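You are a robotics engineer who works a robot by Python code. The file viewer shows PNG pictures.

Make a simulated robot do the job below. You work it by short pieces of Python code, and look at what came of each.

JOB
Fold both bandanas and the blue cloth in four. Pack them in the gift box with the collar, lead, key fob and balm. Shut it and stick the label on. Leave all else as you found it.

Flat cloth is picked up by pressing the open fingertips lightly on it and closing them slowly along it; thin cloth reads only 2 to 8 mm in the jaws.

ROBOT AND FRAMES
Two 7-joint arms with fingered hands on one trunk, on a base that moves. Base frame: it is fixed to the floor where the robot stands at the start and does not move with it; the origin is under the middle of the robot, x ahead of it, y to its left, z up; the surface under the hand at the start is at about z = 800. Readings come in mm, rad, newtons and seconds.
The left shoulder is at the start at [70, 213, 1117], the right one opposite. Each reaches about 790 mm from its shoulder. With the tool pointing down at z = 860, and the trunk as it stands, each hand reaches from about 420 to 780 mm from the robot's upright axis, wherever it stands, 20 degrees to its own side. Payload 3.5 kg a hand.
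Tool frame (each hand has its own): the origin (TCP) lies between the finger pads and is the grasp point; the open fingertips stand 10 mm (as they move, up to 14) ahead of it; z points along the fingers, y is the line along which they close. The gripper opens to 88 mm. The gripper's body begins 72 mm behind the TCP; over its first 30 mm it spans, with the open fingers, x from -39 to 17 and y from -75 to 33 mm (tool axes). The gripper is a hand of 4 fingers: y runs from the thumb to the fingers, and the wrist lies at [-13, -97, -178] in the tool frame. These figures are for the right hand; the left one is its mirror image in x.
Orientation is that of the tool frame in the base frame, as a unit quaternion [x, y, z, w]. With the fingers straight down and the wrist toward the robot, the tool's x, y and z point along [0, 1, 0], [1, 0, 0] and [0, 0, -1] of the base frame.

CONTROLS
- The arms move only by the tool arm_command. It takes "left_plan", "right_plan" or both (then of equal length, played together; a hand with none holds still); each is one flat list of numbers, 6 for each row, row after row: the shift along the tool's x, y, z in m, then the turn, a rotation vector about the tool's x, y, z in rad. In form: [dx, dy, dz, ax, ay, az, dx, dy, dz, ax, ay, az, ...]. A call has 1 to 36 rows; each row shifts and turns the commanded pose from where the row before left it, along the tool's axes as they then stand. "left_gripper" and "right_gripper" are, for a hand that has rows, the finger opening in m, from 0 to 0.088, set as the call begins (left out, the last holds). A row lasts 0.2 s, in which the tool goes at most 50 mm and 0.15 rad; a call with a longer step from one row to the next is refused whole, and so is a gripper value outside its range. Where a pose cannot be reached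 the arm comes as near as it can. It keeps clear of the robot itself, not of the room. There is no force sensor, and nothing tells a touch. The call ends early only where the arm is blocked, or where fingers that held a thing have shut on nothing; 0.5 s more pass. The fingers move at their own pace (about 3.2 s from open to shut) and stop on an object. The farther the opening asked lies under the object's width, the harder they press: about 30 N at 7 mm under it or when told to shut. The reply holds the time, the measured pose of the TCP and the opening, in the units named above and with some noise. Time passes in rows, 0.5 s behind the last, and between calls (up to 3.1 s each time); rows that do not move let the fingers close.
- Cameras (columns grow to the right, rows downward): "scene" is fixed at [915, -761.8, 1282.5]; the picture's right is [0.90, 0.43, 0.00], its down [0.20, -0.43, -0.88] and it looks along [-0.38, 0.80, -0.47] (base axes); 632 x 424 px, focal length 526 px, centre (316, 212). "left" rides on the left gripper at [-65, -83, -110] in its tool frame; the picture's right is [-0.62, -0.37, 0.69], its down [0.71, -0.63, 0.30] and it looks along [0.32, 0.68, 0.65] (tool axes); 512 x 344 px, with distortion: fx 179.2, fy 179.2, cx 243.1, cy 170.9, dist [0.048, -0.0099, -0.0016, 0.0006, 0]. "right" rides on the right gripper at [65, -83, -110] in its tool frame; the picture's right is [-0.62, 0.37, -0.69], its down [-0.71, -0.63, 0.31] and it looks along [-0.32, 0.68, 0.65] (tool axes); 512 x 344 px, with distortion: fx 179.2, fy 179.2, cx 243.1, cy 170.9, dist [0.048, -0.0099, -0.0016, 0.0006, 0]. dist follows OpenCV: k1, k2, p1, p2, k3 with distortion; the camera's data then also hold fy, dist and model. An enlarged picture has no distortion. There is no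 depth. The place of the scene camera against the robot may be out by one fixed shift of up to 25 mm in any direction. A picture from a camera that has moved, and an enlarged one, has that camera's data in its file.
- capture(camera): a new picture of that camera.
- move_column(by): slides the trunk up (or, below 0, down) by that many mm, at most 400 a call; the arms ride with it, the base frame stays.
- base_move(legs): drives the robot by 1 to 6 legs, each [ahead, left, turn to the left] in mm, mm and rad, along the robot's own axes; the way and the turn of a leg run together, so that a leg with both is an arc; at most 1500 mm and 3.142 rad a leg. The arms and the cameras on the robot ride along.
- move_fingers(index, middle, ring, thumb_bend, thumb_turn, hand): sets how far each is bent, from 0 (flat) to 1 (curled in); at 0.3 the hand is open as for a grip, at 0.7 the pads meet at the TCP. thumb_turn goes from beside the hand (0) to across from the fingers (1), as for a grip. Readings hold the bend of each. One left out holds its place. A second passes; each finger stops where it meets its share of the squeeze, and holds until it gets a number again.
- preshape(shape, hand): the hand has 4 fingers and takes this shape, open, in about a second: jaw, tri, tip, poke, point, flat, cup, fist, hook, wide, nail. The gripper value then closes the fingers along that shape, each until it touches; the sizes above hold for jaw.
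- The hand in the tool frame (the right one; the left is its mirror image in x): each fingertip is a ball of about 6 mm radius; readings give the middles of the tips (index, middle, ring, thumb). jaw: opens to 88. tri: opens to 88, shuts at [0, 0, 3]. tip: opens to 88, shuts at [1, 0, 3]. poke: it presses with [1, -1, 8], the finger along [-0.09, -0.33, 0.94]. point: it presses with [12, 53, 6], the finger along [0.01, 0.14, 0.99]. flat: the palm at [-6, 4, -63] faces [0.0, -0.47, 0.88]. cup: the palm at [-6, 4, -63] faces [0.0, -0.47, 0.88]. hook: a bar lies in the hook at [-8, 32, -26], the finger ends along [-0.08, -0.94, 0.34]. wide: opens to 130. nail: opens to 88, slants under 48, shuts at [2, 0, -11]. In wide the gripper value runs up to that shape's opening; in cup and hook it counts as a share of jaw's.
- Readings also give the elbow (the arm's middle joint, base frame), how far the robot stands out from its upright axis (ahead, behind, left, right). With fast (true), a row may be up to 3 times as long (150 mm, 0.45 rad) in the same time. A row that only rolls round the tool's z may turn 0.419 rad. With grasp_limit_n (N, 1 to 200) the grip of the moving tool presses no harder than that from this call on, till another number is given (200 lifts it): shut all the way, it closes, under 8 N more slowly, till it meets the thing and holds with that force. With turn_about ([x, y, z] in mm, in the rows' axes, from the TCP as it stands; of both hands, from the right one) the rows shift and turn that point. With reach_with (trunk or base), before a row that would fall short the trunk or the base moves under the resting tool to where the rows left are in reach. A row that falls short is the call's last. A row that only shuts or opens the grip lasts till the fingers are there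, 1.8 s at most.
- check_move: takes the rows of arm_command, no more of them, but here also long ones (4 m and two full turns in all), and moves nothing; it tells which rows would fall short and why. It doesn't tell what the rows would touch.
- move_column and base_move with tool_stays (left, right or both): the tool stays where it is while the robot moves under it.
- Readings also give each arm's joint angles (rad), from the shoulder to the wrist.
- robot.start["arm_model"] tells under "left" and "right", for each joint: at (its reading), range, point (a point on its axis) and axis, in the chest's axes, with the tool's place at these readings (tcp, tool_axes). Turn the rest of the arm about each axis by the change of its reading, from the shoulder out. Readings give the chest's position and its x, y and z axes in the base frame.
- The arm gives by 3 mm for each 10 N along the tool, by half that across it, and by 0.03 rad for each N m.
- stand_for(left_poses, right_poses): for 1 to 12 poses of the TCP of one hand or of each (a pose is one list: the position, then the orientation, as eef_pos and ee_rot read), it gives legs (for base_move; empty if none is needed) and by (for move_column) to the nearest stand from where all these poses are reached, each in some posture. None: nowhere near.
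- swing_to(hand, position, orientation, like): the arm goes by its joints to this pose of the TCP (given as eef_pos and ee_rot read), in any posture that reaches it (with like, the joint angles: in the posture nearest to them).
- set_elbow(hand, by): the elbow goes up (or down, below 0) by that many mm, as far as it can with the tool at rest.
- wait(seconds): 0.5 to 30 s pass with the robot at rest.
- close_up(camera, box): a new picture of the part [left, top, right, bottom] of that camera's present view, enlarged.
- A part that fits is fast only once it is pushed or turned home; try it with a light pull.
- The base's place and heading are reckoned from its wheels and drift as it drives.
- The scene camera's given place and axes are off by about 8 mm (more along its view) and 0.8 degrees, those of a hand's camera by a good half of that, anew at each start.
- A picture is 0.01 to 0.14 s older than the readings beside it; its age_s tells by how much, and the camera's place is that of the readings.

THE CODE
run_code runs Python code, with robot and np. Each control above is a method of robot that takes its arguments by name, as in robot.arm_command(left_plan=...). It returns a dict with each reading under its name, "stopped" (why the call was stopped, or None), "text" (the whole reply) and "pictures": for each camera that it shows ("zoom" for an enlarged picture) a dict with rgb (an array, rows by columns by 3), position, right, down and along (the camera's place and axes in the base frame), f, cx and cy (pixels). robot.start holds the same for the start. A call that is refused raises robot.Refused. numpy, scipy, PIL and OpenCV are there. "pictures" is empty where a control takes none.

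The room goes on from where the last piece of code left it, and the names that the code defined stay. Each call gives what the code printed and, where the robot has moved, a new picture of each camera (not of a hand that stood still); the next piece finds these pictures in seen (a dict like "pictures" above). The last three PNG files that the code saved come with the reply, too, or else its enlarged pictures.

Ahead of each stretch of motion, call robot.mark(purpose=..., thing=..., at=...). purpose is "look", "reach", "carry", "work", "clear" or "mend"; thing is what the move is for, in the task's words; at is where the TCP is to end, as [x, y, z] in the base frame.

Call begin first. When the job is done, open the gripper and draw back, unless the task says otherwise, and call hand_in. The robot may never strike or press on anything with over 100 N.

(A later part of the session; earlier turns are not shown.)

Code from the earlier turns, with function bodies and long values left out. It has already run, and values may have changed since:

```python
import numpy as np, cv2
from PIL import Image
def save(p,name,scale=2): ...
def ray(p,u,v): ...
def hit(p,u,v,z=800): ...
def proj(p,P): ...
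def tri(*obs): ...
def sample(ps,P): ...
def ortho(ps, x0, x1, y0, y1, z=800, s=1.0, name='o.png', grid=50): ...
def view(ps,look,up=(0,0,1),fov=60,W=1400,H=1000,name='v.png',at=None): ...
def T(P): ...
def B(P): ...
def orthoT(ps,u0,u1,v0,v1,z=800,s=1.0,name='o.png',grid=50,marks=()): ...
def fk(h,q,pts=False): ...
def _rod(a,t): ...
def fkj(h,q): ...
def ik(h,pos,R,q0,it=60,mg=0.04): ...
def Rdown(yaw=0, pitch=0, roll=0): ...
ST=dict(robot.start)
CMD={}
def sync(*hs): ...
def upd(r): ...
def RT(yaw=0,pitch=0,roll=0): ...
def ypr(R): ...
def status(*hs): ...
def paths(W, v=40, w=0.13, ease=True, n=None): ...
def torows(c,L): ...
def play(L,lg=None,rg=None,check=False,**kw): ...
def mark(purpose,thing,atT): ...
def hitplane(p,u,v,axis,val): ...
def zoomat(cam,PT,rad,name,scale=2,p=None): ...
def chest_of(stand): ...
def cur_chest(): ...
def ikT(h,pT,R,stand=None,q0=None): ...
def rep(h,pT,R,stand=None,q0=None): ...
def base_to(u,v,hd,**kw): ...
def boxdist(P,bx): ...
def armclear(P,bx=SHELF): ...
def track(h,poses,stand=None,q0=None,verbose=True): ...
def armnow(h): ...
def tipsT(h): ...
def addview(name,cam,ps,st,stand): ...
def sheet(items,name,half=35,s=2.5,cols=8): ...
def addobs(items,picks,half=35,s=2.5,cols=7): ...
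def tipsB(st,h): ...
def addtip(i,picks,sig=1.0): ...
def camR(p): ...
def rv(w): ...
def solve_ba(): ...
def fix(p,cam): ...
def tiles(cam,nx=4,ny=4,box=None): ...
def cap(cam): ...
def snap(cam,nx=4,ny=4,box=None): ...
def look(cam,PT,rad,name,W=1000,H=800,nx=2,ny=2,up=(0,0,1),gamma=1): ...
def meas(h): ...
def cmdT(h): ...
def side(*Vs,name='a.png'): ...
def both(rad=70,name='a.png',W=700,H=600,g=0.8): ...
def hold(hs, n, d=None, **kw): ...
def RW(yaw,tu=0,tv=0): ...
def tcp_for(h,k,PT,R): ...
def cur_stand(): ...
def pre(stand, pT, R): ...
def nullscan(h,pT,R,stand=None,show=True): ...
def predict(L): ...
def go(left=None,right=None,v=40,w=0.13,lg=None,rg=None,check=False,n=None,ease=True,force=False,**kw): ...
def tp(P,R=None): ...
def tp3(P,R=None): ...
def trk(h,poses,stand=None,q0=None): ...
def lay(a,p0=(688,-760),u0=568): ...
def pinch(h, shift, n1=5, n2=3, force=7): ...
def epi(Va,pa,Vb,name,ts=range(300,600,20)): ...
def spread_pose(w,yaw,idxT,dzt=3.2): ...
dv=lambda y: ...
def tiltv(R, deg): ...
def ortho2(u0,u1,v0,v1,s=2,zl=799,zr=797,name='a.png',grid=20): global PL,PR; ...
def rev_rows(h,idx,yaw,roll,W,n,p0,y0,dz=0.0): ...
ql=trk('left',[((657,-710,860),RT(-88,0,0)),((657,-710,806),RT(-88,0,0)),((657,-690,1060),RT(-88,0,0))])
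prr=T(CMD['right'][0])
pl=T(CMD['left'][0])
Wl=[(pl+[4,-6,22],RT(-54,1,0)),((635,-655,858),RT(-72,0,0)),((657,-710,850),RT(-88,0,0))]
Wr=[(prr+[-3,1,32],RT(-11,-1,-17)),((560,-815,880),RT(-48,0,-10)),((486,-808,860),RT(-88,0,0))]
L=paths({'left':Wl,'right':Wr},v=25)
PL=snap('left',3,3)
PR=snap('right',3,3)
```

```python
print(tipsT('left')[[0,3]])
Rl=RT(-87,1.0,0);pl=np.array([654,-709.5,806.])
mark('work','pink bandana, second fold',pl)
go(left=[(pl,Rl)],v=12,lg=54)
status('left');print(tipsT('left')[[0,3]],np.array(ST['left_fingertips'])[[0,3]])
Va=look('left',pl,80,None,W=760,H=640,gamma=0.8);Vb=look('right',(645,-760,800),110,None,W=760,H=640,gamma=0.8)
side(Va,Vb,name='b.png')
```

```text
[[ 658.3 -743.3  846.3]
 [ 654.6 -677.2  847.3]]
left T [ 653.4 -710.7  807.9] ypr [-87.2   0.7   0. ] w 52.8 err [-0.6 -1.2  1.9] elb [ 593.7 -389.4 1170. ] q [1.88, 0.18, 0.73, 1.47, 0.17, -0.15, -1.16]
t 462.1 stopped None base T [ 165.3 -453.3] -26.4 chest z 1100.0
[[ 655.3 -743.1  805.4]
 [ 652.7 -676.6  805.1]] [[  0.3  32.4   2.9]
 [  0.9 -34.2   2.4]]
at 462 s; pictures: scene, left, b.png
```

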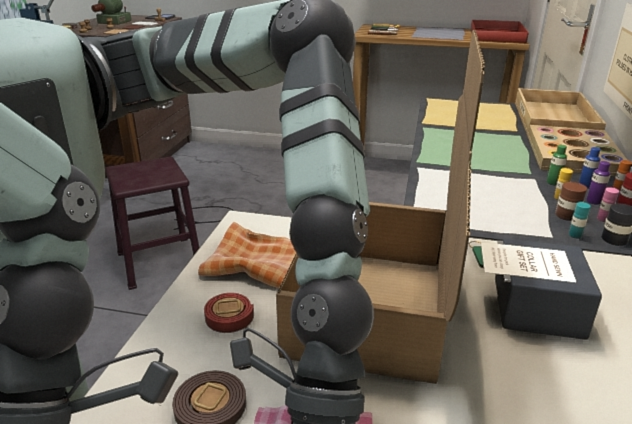

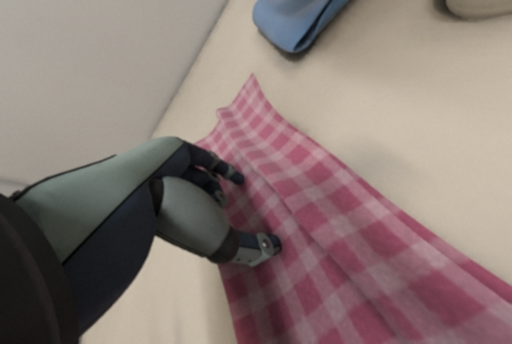

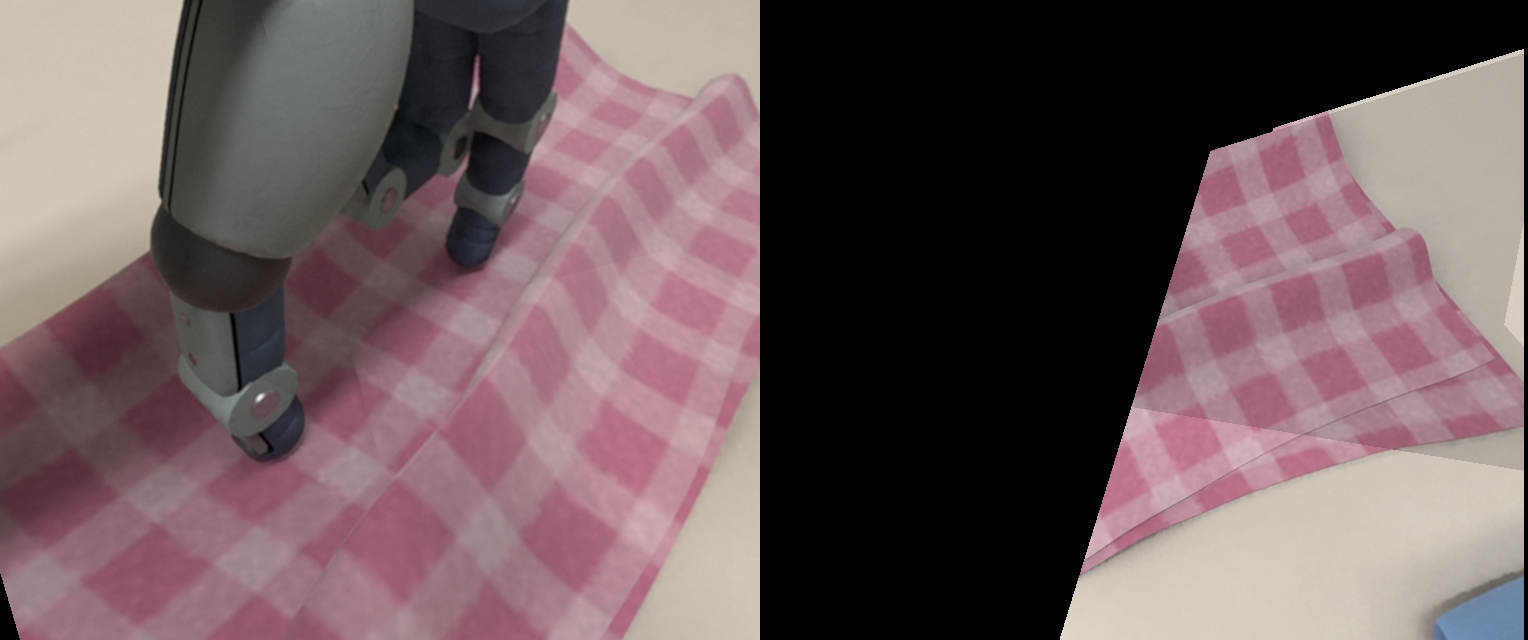

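```python
hold(['left'],4,lg=22,grasp_limit_n=7)
status('left');print(tipsT('left')[[0,3]],np.array(ST['left_fingertips'])[[0,3]])
Va=look('left',pl+[-15,0,0],80,None,W=760,H=640,gamma=0.8);Vb=look('right',(635,-760,800),110,None,W=760,H=640,gamma=0.8)
side(Va,Vb,name='b.png')
```

```text
left T [ 653.3 -710.8  807.6] ypr [-87.2   0.8  -0.1] w 14.4 err [-0.7 -1.3  1.6] elb [ 593.6 -388.5 1168.9] q [1.88, 0.19, 0.73, 1.48, 0.17, -0.15, -1.16]
t 464.2 stopped None base T [ 165.3 -453.3] -26.4 chest z 1099.9
[[ 652.8 -719.1  805.8]
 [ 653.3 -697.5  805.6]] [[ -0.9   8.2   2. ]
 [  0.6 -13.3   1.9]]
at 464 s; pictures: scene, left, b.png
```

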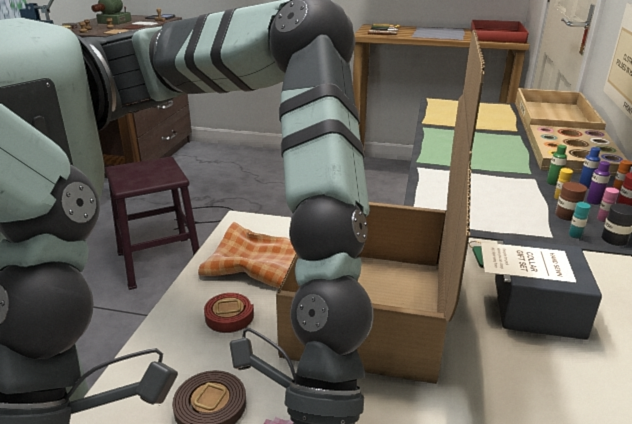

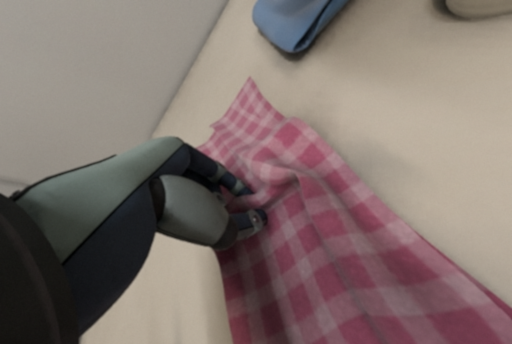

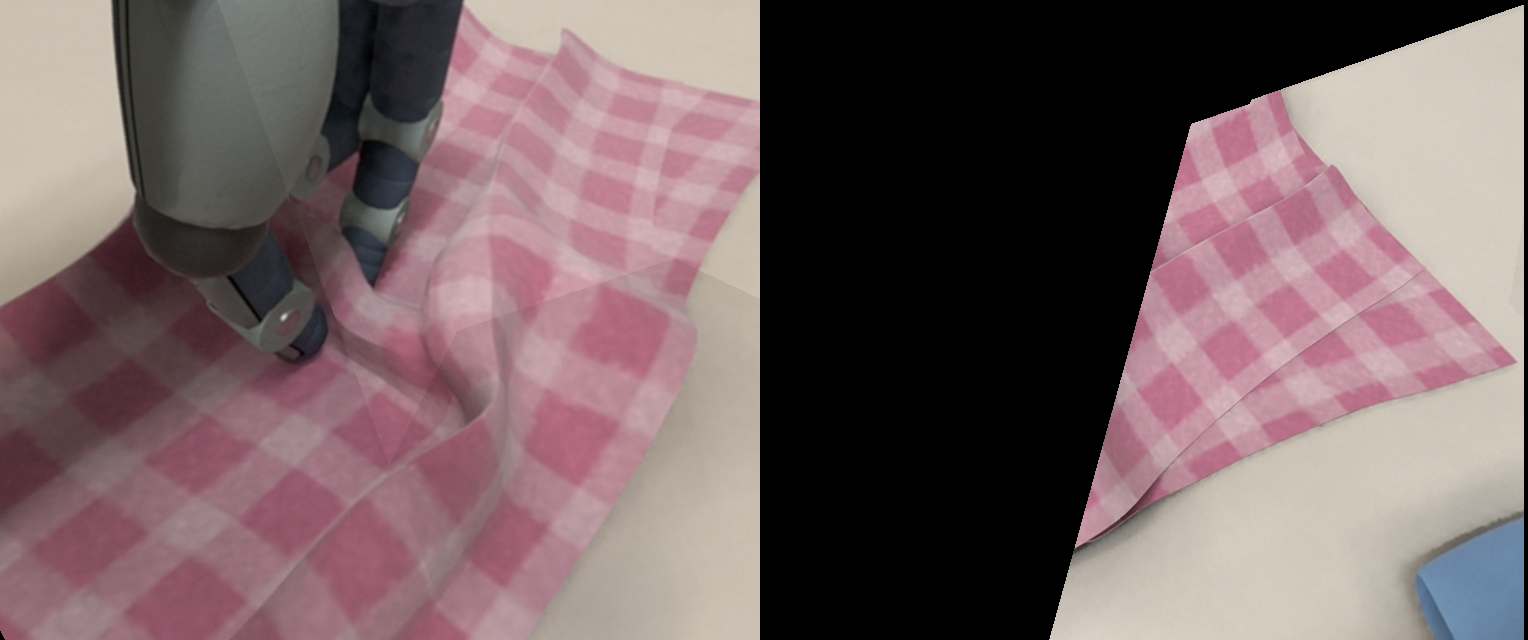

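```python
ortho2(540,760,-900,-600,s=2.5)
Va=look('left',(630,-715,805),55,None,W=760,H=700,gamma=0.8);Vs=look('scene',(650,-560,800),100,None,W=760,H=700,gamma=0.8)
side(Va,Vs,name='b.png')
```

```text
at 464 s; pictures: a.png, b.png
```

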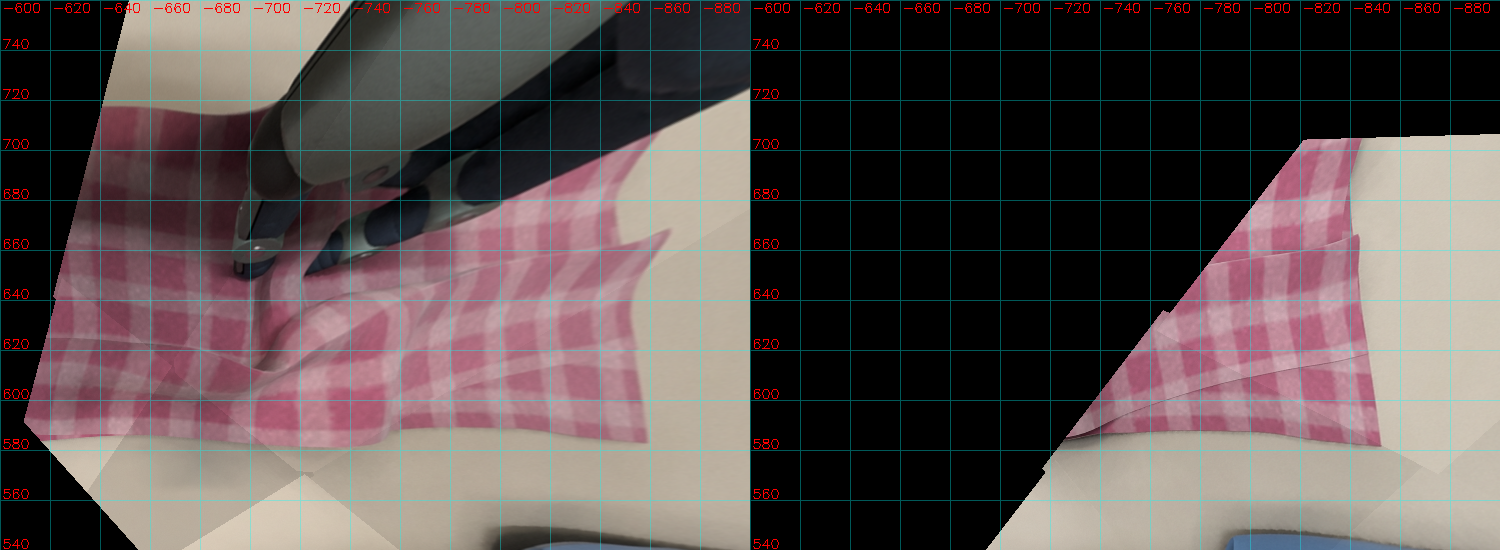

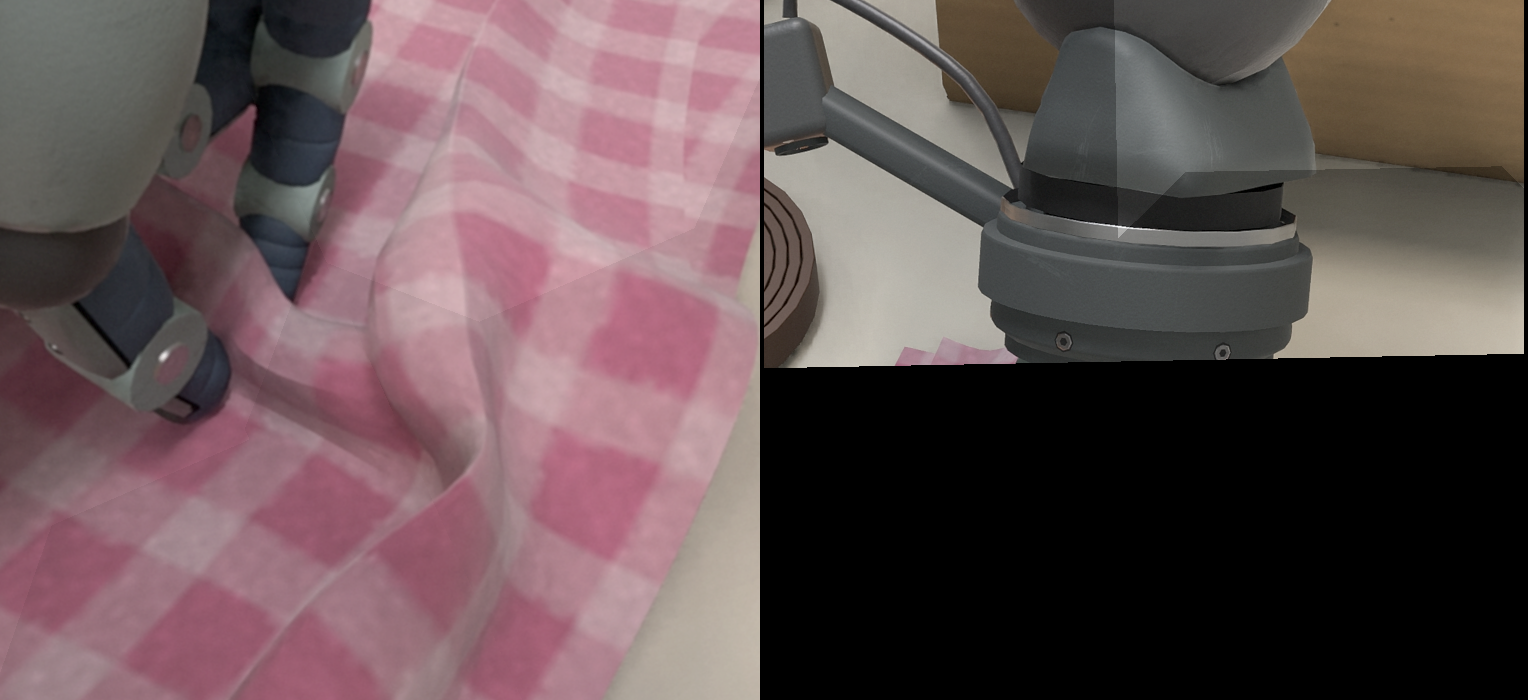

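```python
def thumb_pose(w,pt,thT,yaw=-87):
    R=RT(yaw,pt,0);return (B(tcp_for('left',[0.5,-(7+w/2),2.4],thT,R)),R)
th=np.array([653.8,-696.5,803.6])
play({'left':[thumb_pose(13,7,th),thumb_pose(18,8,th),thumb_pose(24,7,th),thumb_pose(28,5,th)]},lg=28,grasp_limit_n=15)
print(ST['left_gripper_width'],tipsT('left')[[0,3]])
play({'left':[thumb_pose(28,1,th),thumb_pose(28,-2,th+[0,0,0.2])]})
status('left');print(tipsT('left')[[0,3]],np.array(ST['left_fingertips'])[[0,3]])
Va=look('left',(640,-715,805),55,'b.png',W=760,H=700,gamma=0.8)
```

```text
28.8 [[ 655.2 -739.   807.9]
 [ 652.9 -697.   806.2]]
left T [ 654.1 -719.5  808.5] ypr [-87.   -1.8   0.1] w 28.4 err [-0.3 -1.9  3.1] elb [ 586.7 -405.5 1171. ] q [1.89, 0.13, 0.73, 1.41, 0.21, -0.2, -1.12]
t 466.3 stopped None base T [ 165.3 -453.3] -26.4 chest z 1099.8
[[ 655.1 -738.9  805. ]
 [ 652.5 -695.7  806.1]] [[  0.   19.5   2.9]
 [ -0.4 -23.8   3.2]]
at 466 s; pictures: scene, left, b.png
```

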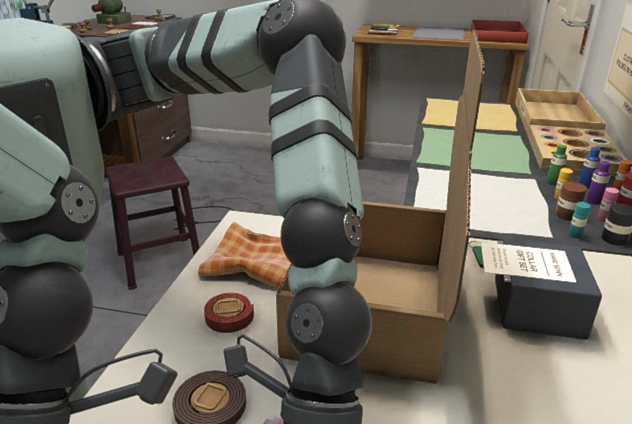

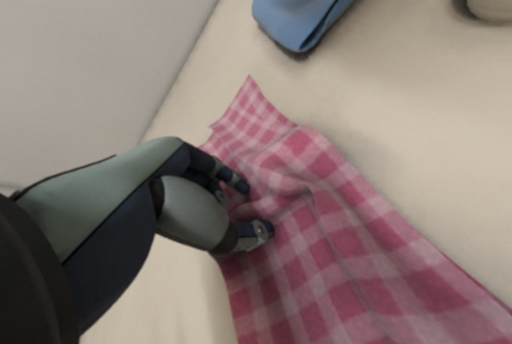

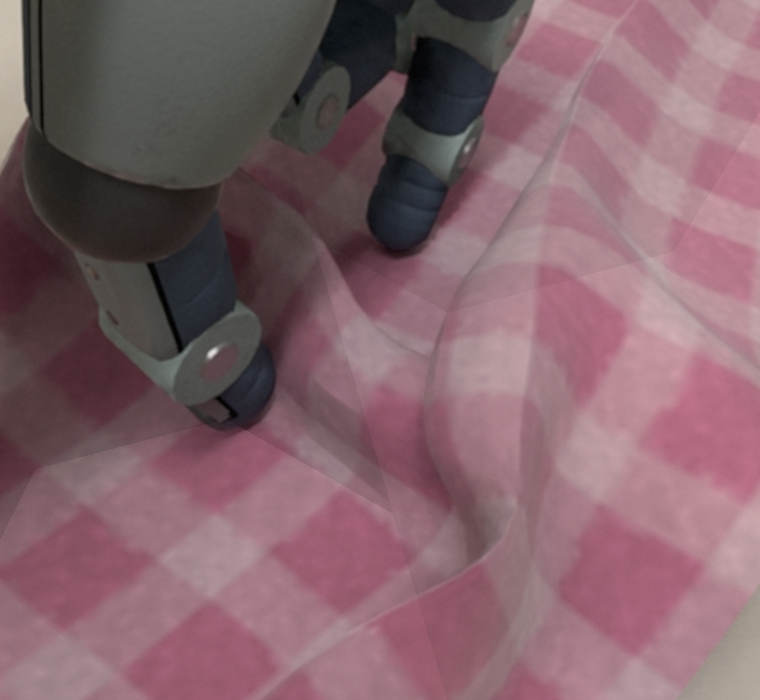

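```python
pinch('left',[-0.5,12,0.3],n1=5,n2=3,force=7)
status('left');print(tipsT('left')[[0,3]],np.array(ST['left_fingertips'])[[0,3]])
ortho2(540,760,-900,-600,s=2.5)
Va=look('left',(640,-710,805),60,'b.png',W=900,H=700,gamma=0.8)
```

```text
left T [ 654.2 -707.3  809.3] ypr [-86.9  -1.8   0.1] w 0.0 err [ 0.3 -1.7  3.6] elb [ 590.3 -395.9 1175.1] q [1.9, 0.16, 0.72, 1.46, 0.2, -0.18, -1.13]
t 468.4 stopped None base T [ 165.3 -453.3] -26.4 chest z 1099.9
[[ 652.3 -716.2  805.6]
 [ 653.  -704.5  806.3]] [[-2.4  8.9  3.5]
 [-1.1 -2.8  3.1]]
at 468 s; pictures: scene, left, a.png, b.png
```

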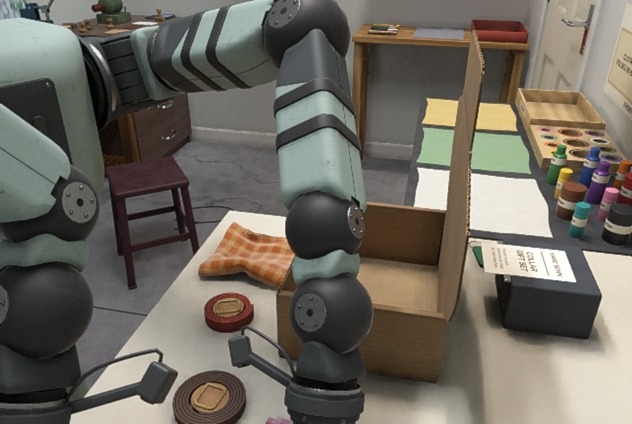

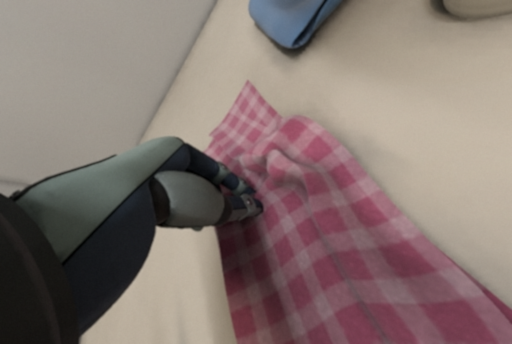

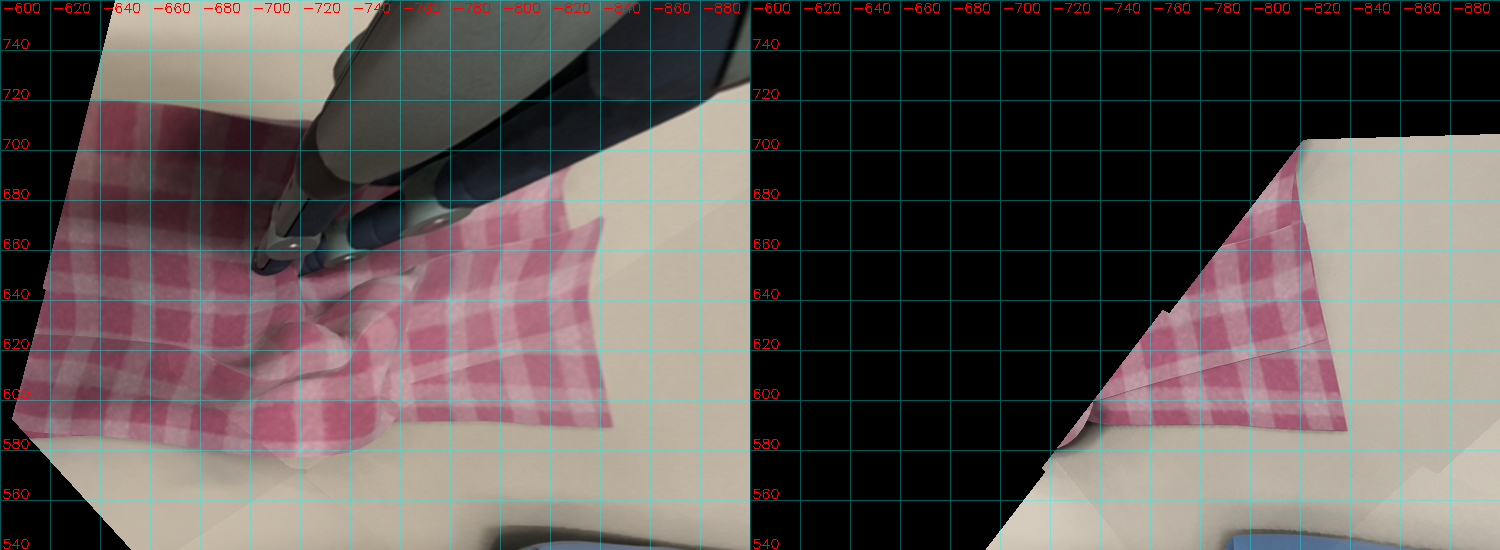

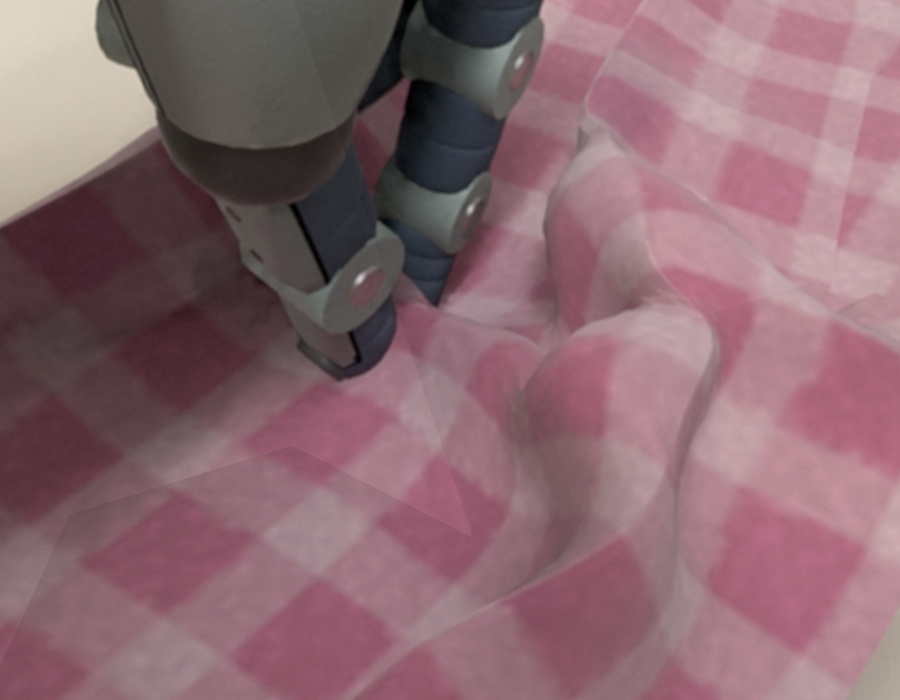

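```python
pl=T(CMD['left'][0])
go(left=[(pl+[0,0,38],RT(-87,0,0))],v=7,lg=0,grasp_limit_n=10)
status('left');print(np.array(ST['left_fingertips'])[[0,3]])
ortho2(540,760,-900,-600,s=2.5)
Va=look('left',(635,-710,815),85,None,W=760,H=700,gamma=0.8);Vb=look('right',(620,-760,810),90,None,W=760,H=700,gamma=0.7)
side(Va,Vb,name='b.png')
```

```text
left T [ 653.8 -706.3  844.2] ypr [-86.9  -0.3   0.2] w 0.0 err [-0.1 -0.7  0.5] elb [ 586.9 -382.8 1199. ] q [1.99, 0.19, 0.74, 1.52, 0.21, -0.2, -1.11]
t 470.3 stopped None base T [ 165.3 -453.3] -26.4 chest z 1099.8
[[-1.3  9.   4.1]
 [ 0.1 -0.8  2.4]]
at 470 s; pictures: scene, left, a.png, b.png
```

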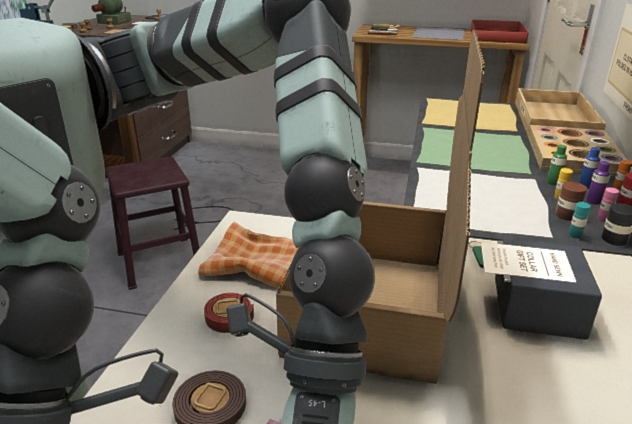

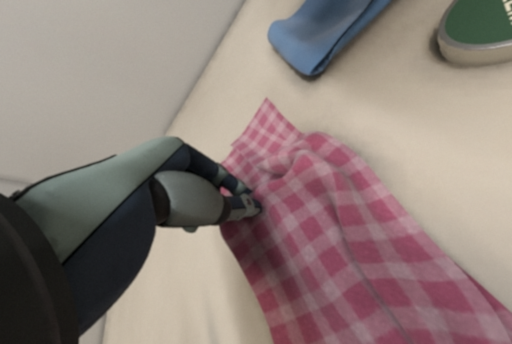

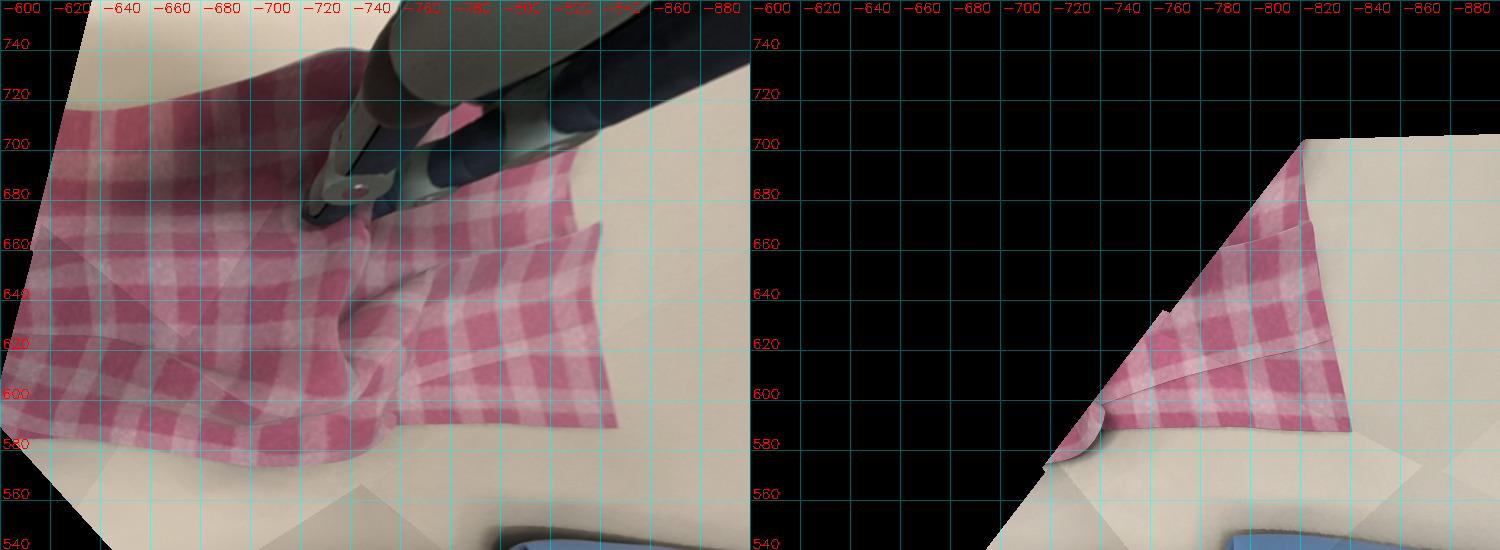

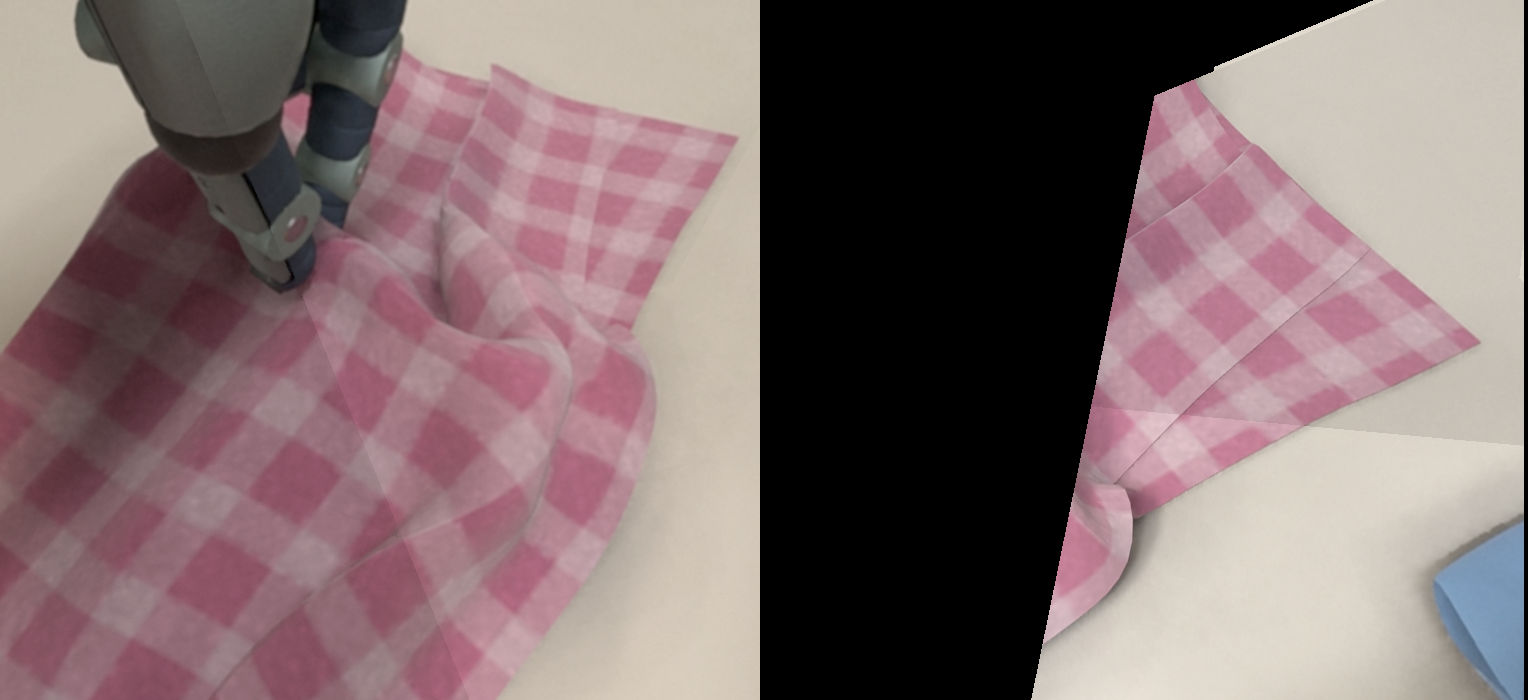

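```python
Vs=look('scene',(600,-585,800),45,None,W=760,H=600,gamma=0.8)
Va=look('left',(590,-625,800),50,None,W=760,H=600,gamma=0.8,up=B([1,0,0]))
side(Vs,Va,name='b.png')
p=cap('left');Image.fromarray(cv2.resize(p['rgb'],None,fx=2.6,fy=2.6,interpolation=cv2.INTER_CUBIC)).save('a.png')
```

```text
at 470 s; pictures: b.png, a.png
```

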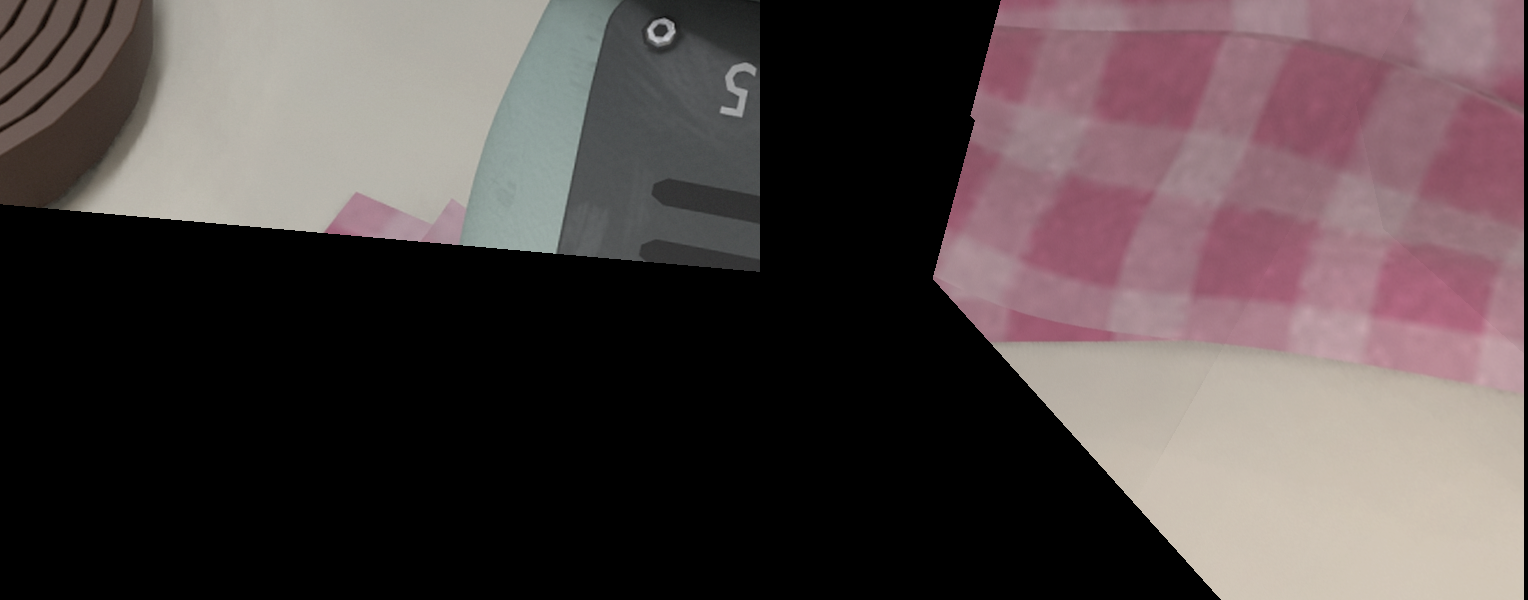

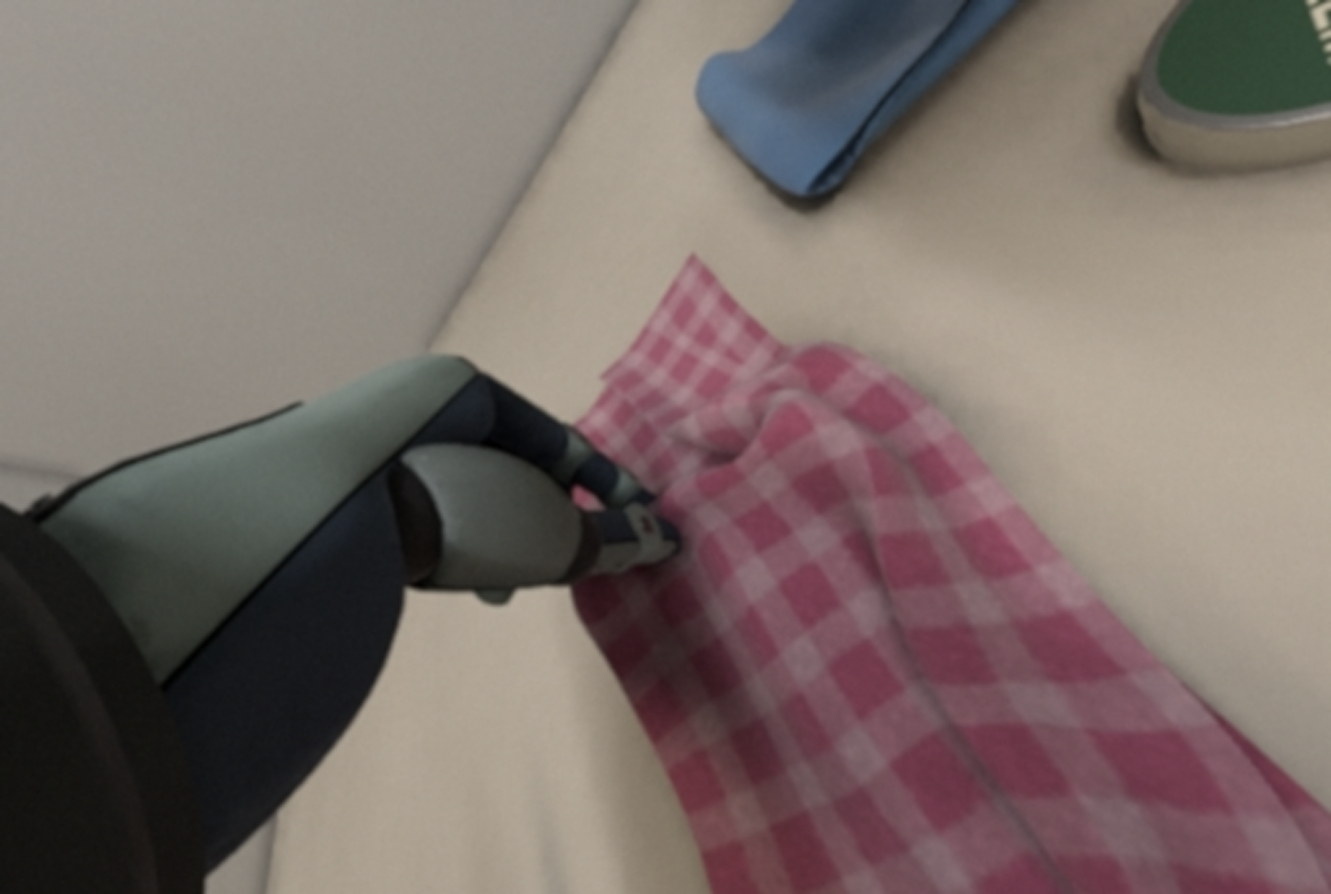

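```python
pl=T(CMD['left'][0])
go(left=[(pl+[0,-10,48],RT(-87,0,0))],v=9,lg=0,grasp_limit_n=10)
status('left');print(np.array(ST['left_fingertips'])[[0,3]])
ortho2(540,760,-900,-600,s=2.5)
Va=look('left',(635,-720,830),100,None,W=760,H=700,gamma=0.8);Vb=look('right',(620,-760,820),100,None,W=760,H=700,gamma=0.7)
side(Va,Vb,name='b.png')
```

```text
left T [ 654.  -716.   892.1] ypr [-86.9   0.1   0.2] w 0.0 err [ 0.1 -0.4  0.4] elb [ 576.3 -380.3 1225.1] q [2.08, 0.19, 0.77, 1.52, 0.24, -0.27, -1.06]
t 472.0 stopped None base T [ 165.3 -453.3] -26.4 chest z 1099.8
[[-1.   8.4  3.7]
 [ 0.1 -0.8  2.4]]
at 472 s; pictures: scene, left, a.png, b.png
```

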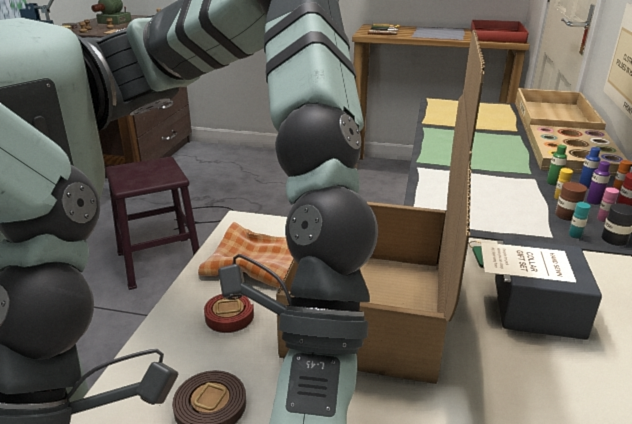

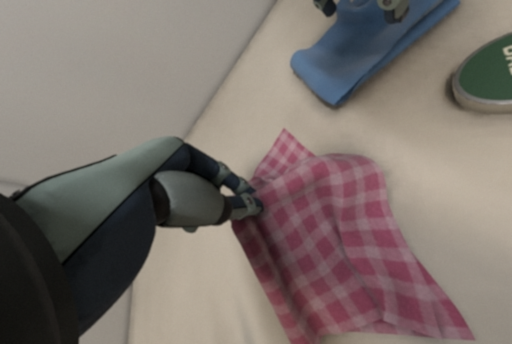

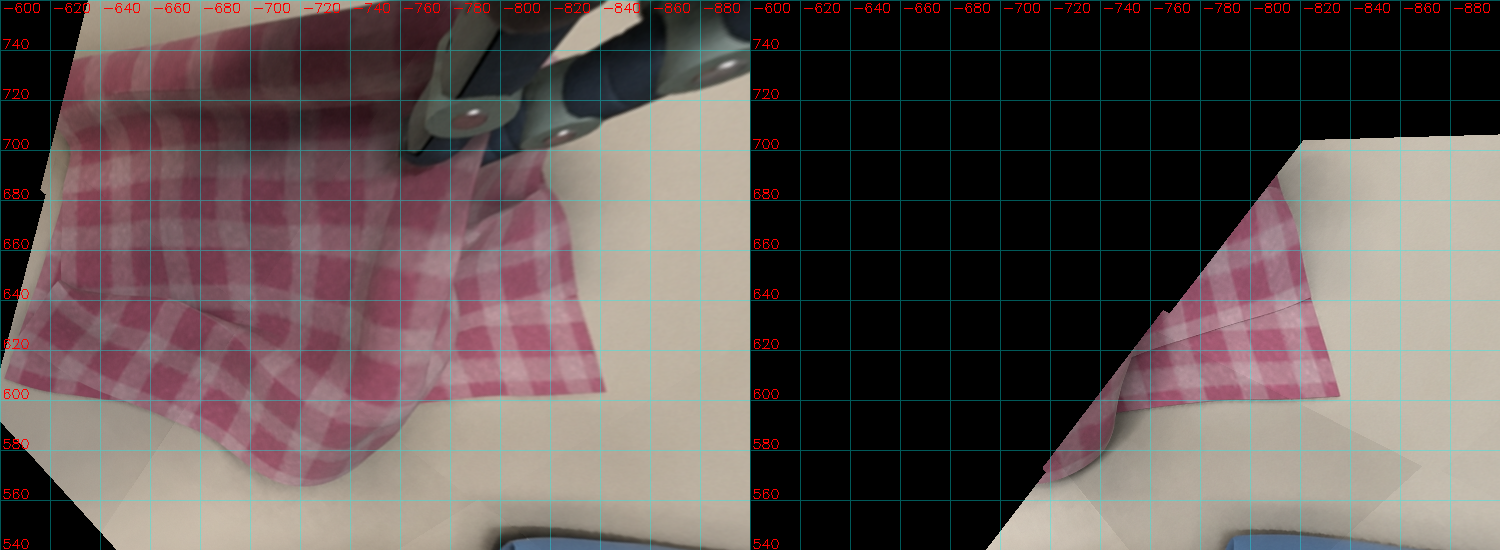

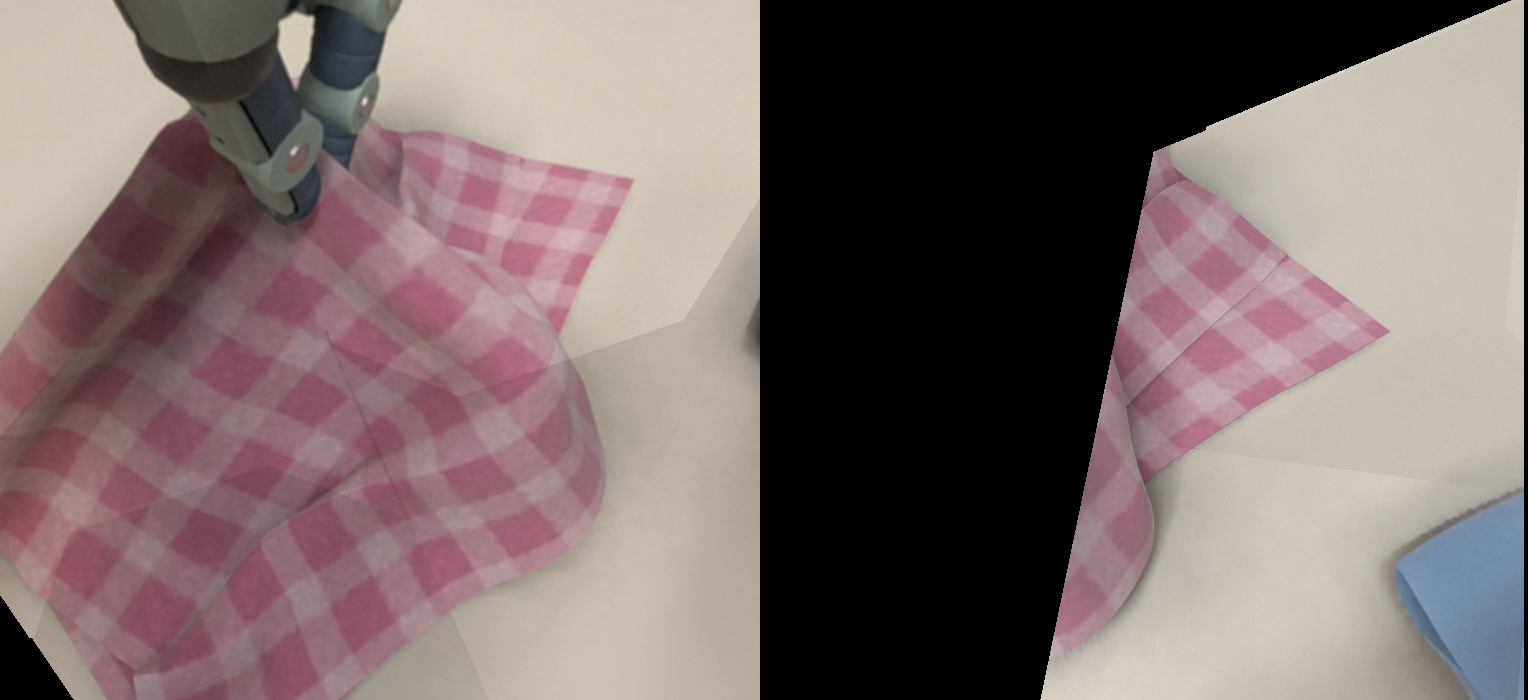

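```python
mark('work','pink bandana, second fold',(655,-660,1010))
go(left=[((654,-720,945),RT(-87,0,0)),((655,-700,990),RT(-87,0,0)),((655,-650,1015),RT(-87,0,0))],v=14,lg=0,grasp_limit_n=10)
hold(['left'],2)
status('left');print(np.array(ST['left_fingertips'])[[0,3]])
Va=look('left',(650,-650,930),120,None,W=760,H=760,gamma=0.8);Vs=look('scene',(655,-650,940),120,None,W=760,H=760,gamma=0.8)
side(Va,Vs,name='b.png')
```

```text
left T [ 655.1 -649.8 1015.1] ypr [-87.    0.1  -0.4] w 0.0 err [0.1 0.2 0.1] elb [ 546.5 -299.5 1292. ] q [2.4, 0.39, 0.79, 1.68, 0.35, -0.49, -1.04]
t 475.8 stopped None base T [ 165.3 -453.3] -26.4 chest z 1099.3
[[-3.1  8.1  4.5]
 [-1.7 -2.   3. ]]
at 477 s; pictures: scene, left, b.png
```

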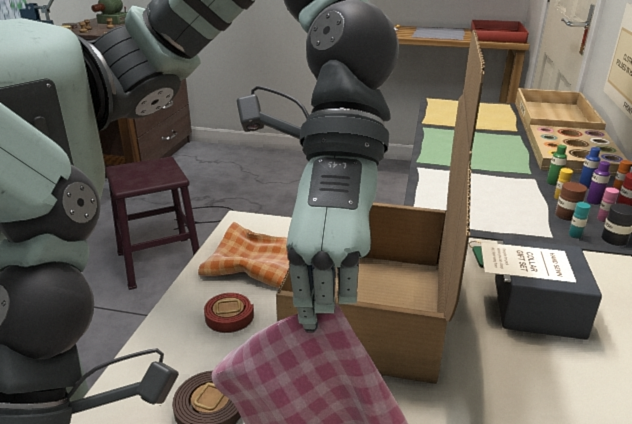

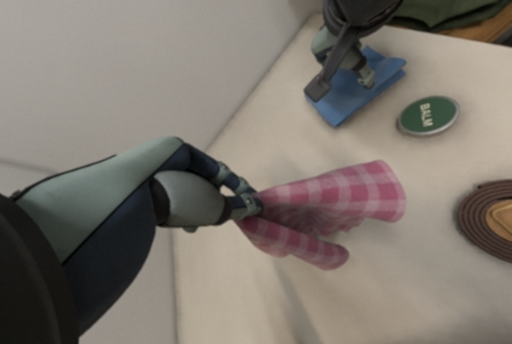

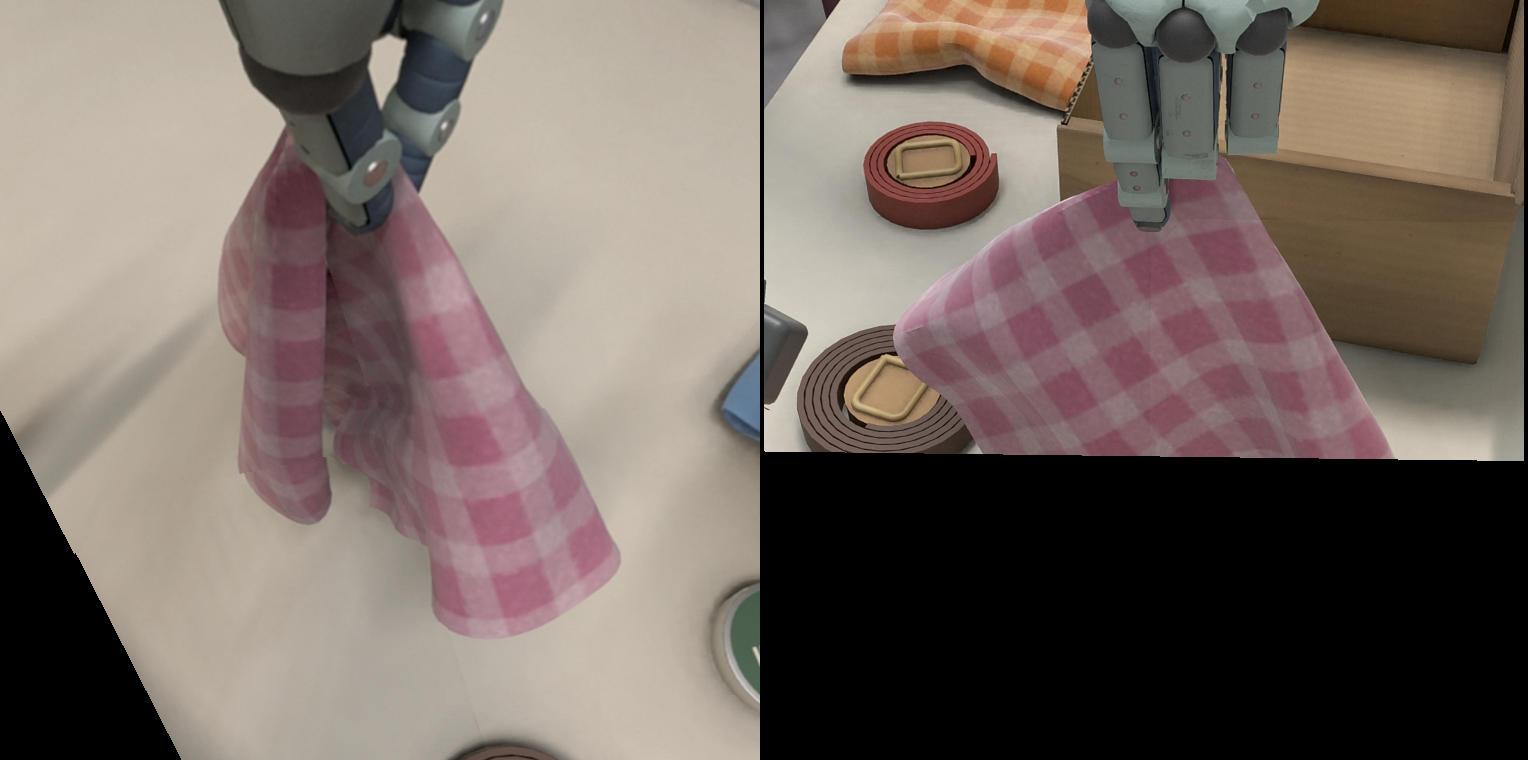

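```python
go(left=[((655,-570,1100),RT(-87,0,0))],v=20,lg=0,grasp_limit_n=10)
hold(['left'],2)
status('left');print(np.array(ST['left_fingertips'])[[0,3]])
Va=look('left',(650,-570,990),150,None,W=700,H=800,gamma=0.8);Vs=look('scene',(655,-570,985),130,None,W=820,H=900,gamma=0.8)
Vs['rgb']=Vs['rgb'];Image.fromarray(Vs['rgb']).save('a.png');Image.fromarray(Va['rgb']).save('b.png')
```

```text
left T [ 654.5 -570.1 1100.5] ypr [-87.    0.1  -0.2] w 0.0 err [-0.5 -0.1  0.5] elb [ 509.3 -225.5 1318.1] q [2.66, 0.58, 0.76, 1.74, 0.47, -0.72, -1.1]
t 479.3 stopped None base T [ 165.3 -453.3] -26.4 chest z 1099.2
[[-3.1  8.1  4.5]
 [-1.7 -2.   3. ]]
at 480 s; pictures: scene, left, a.png, b.png
```

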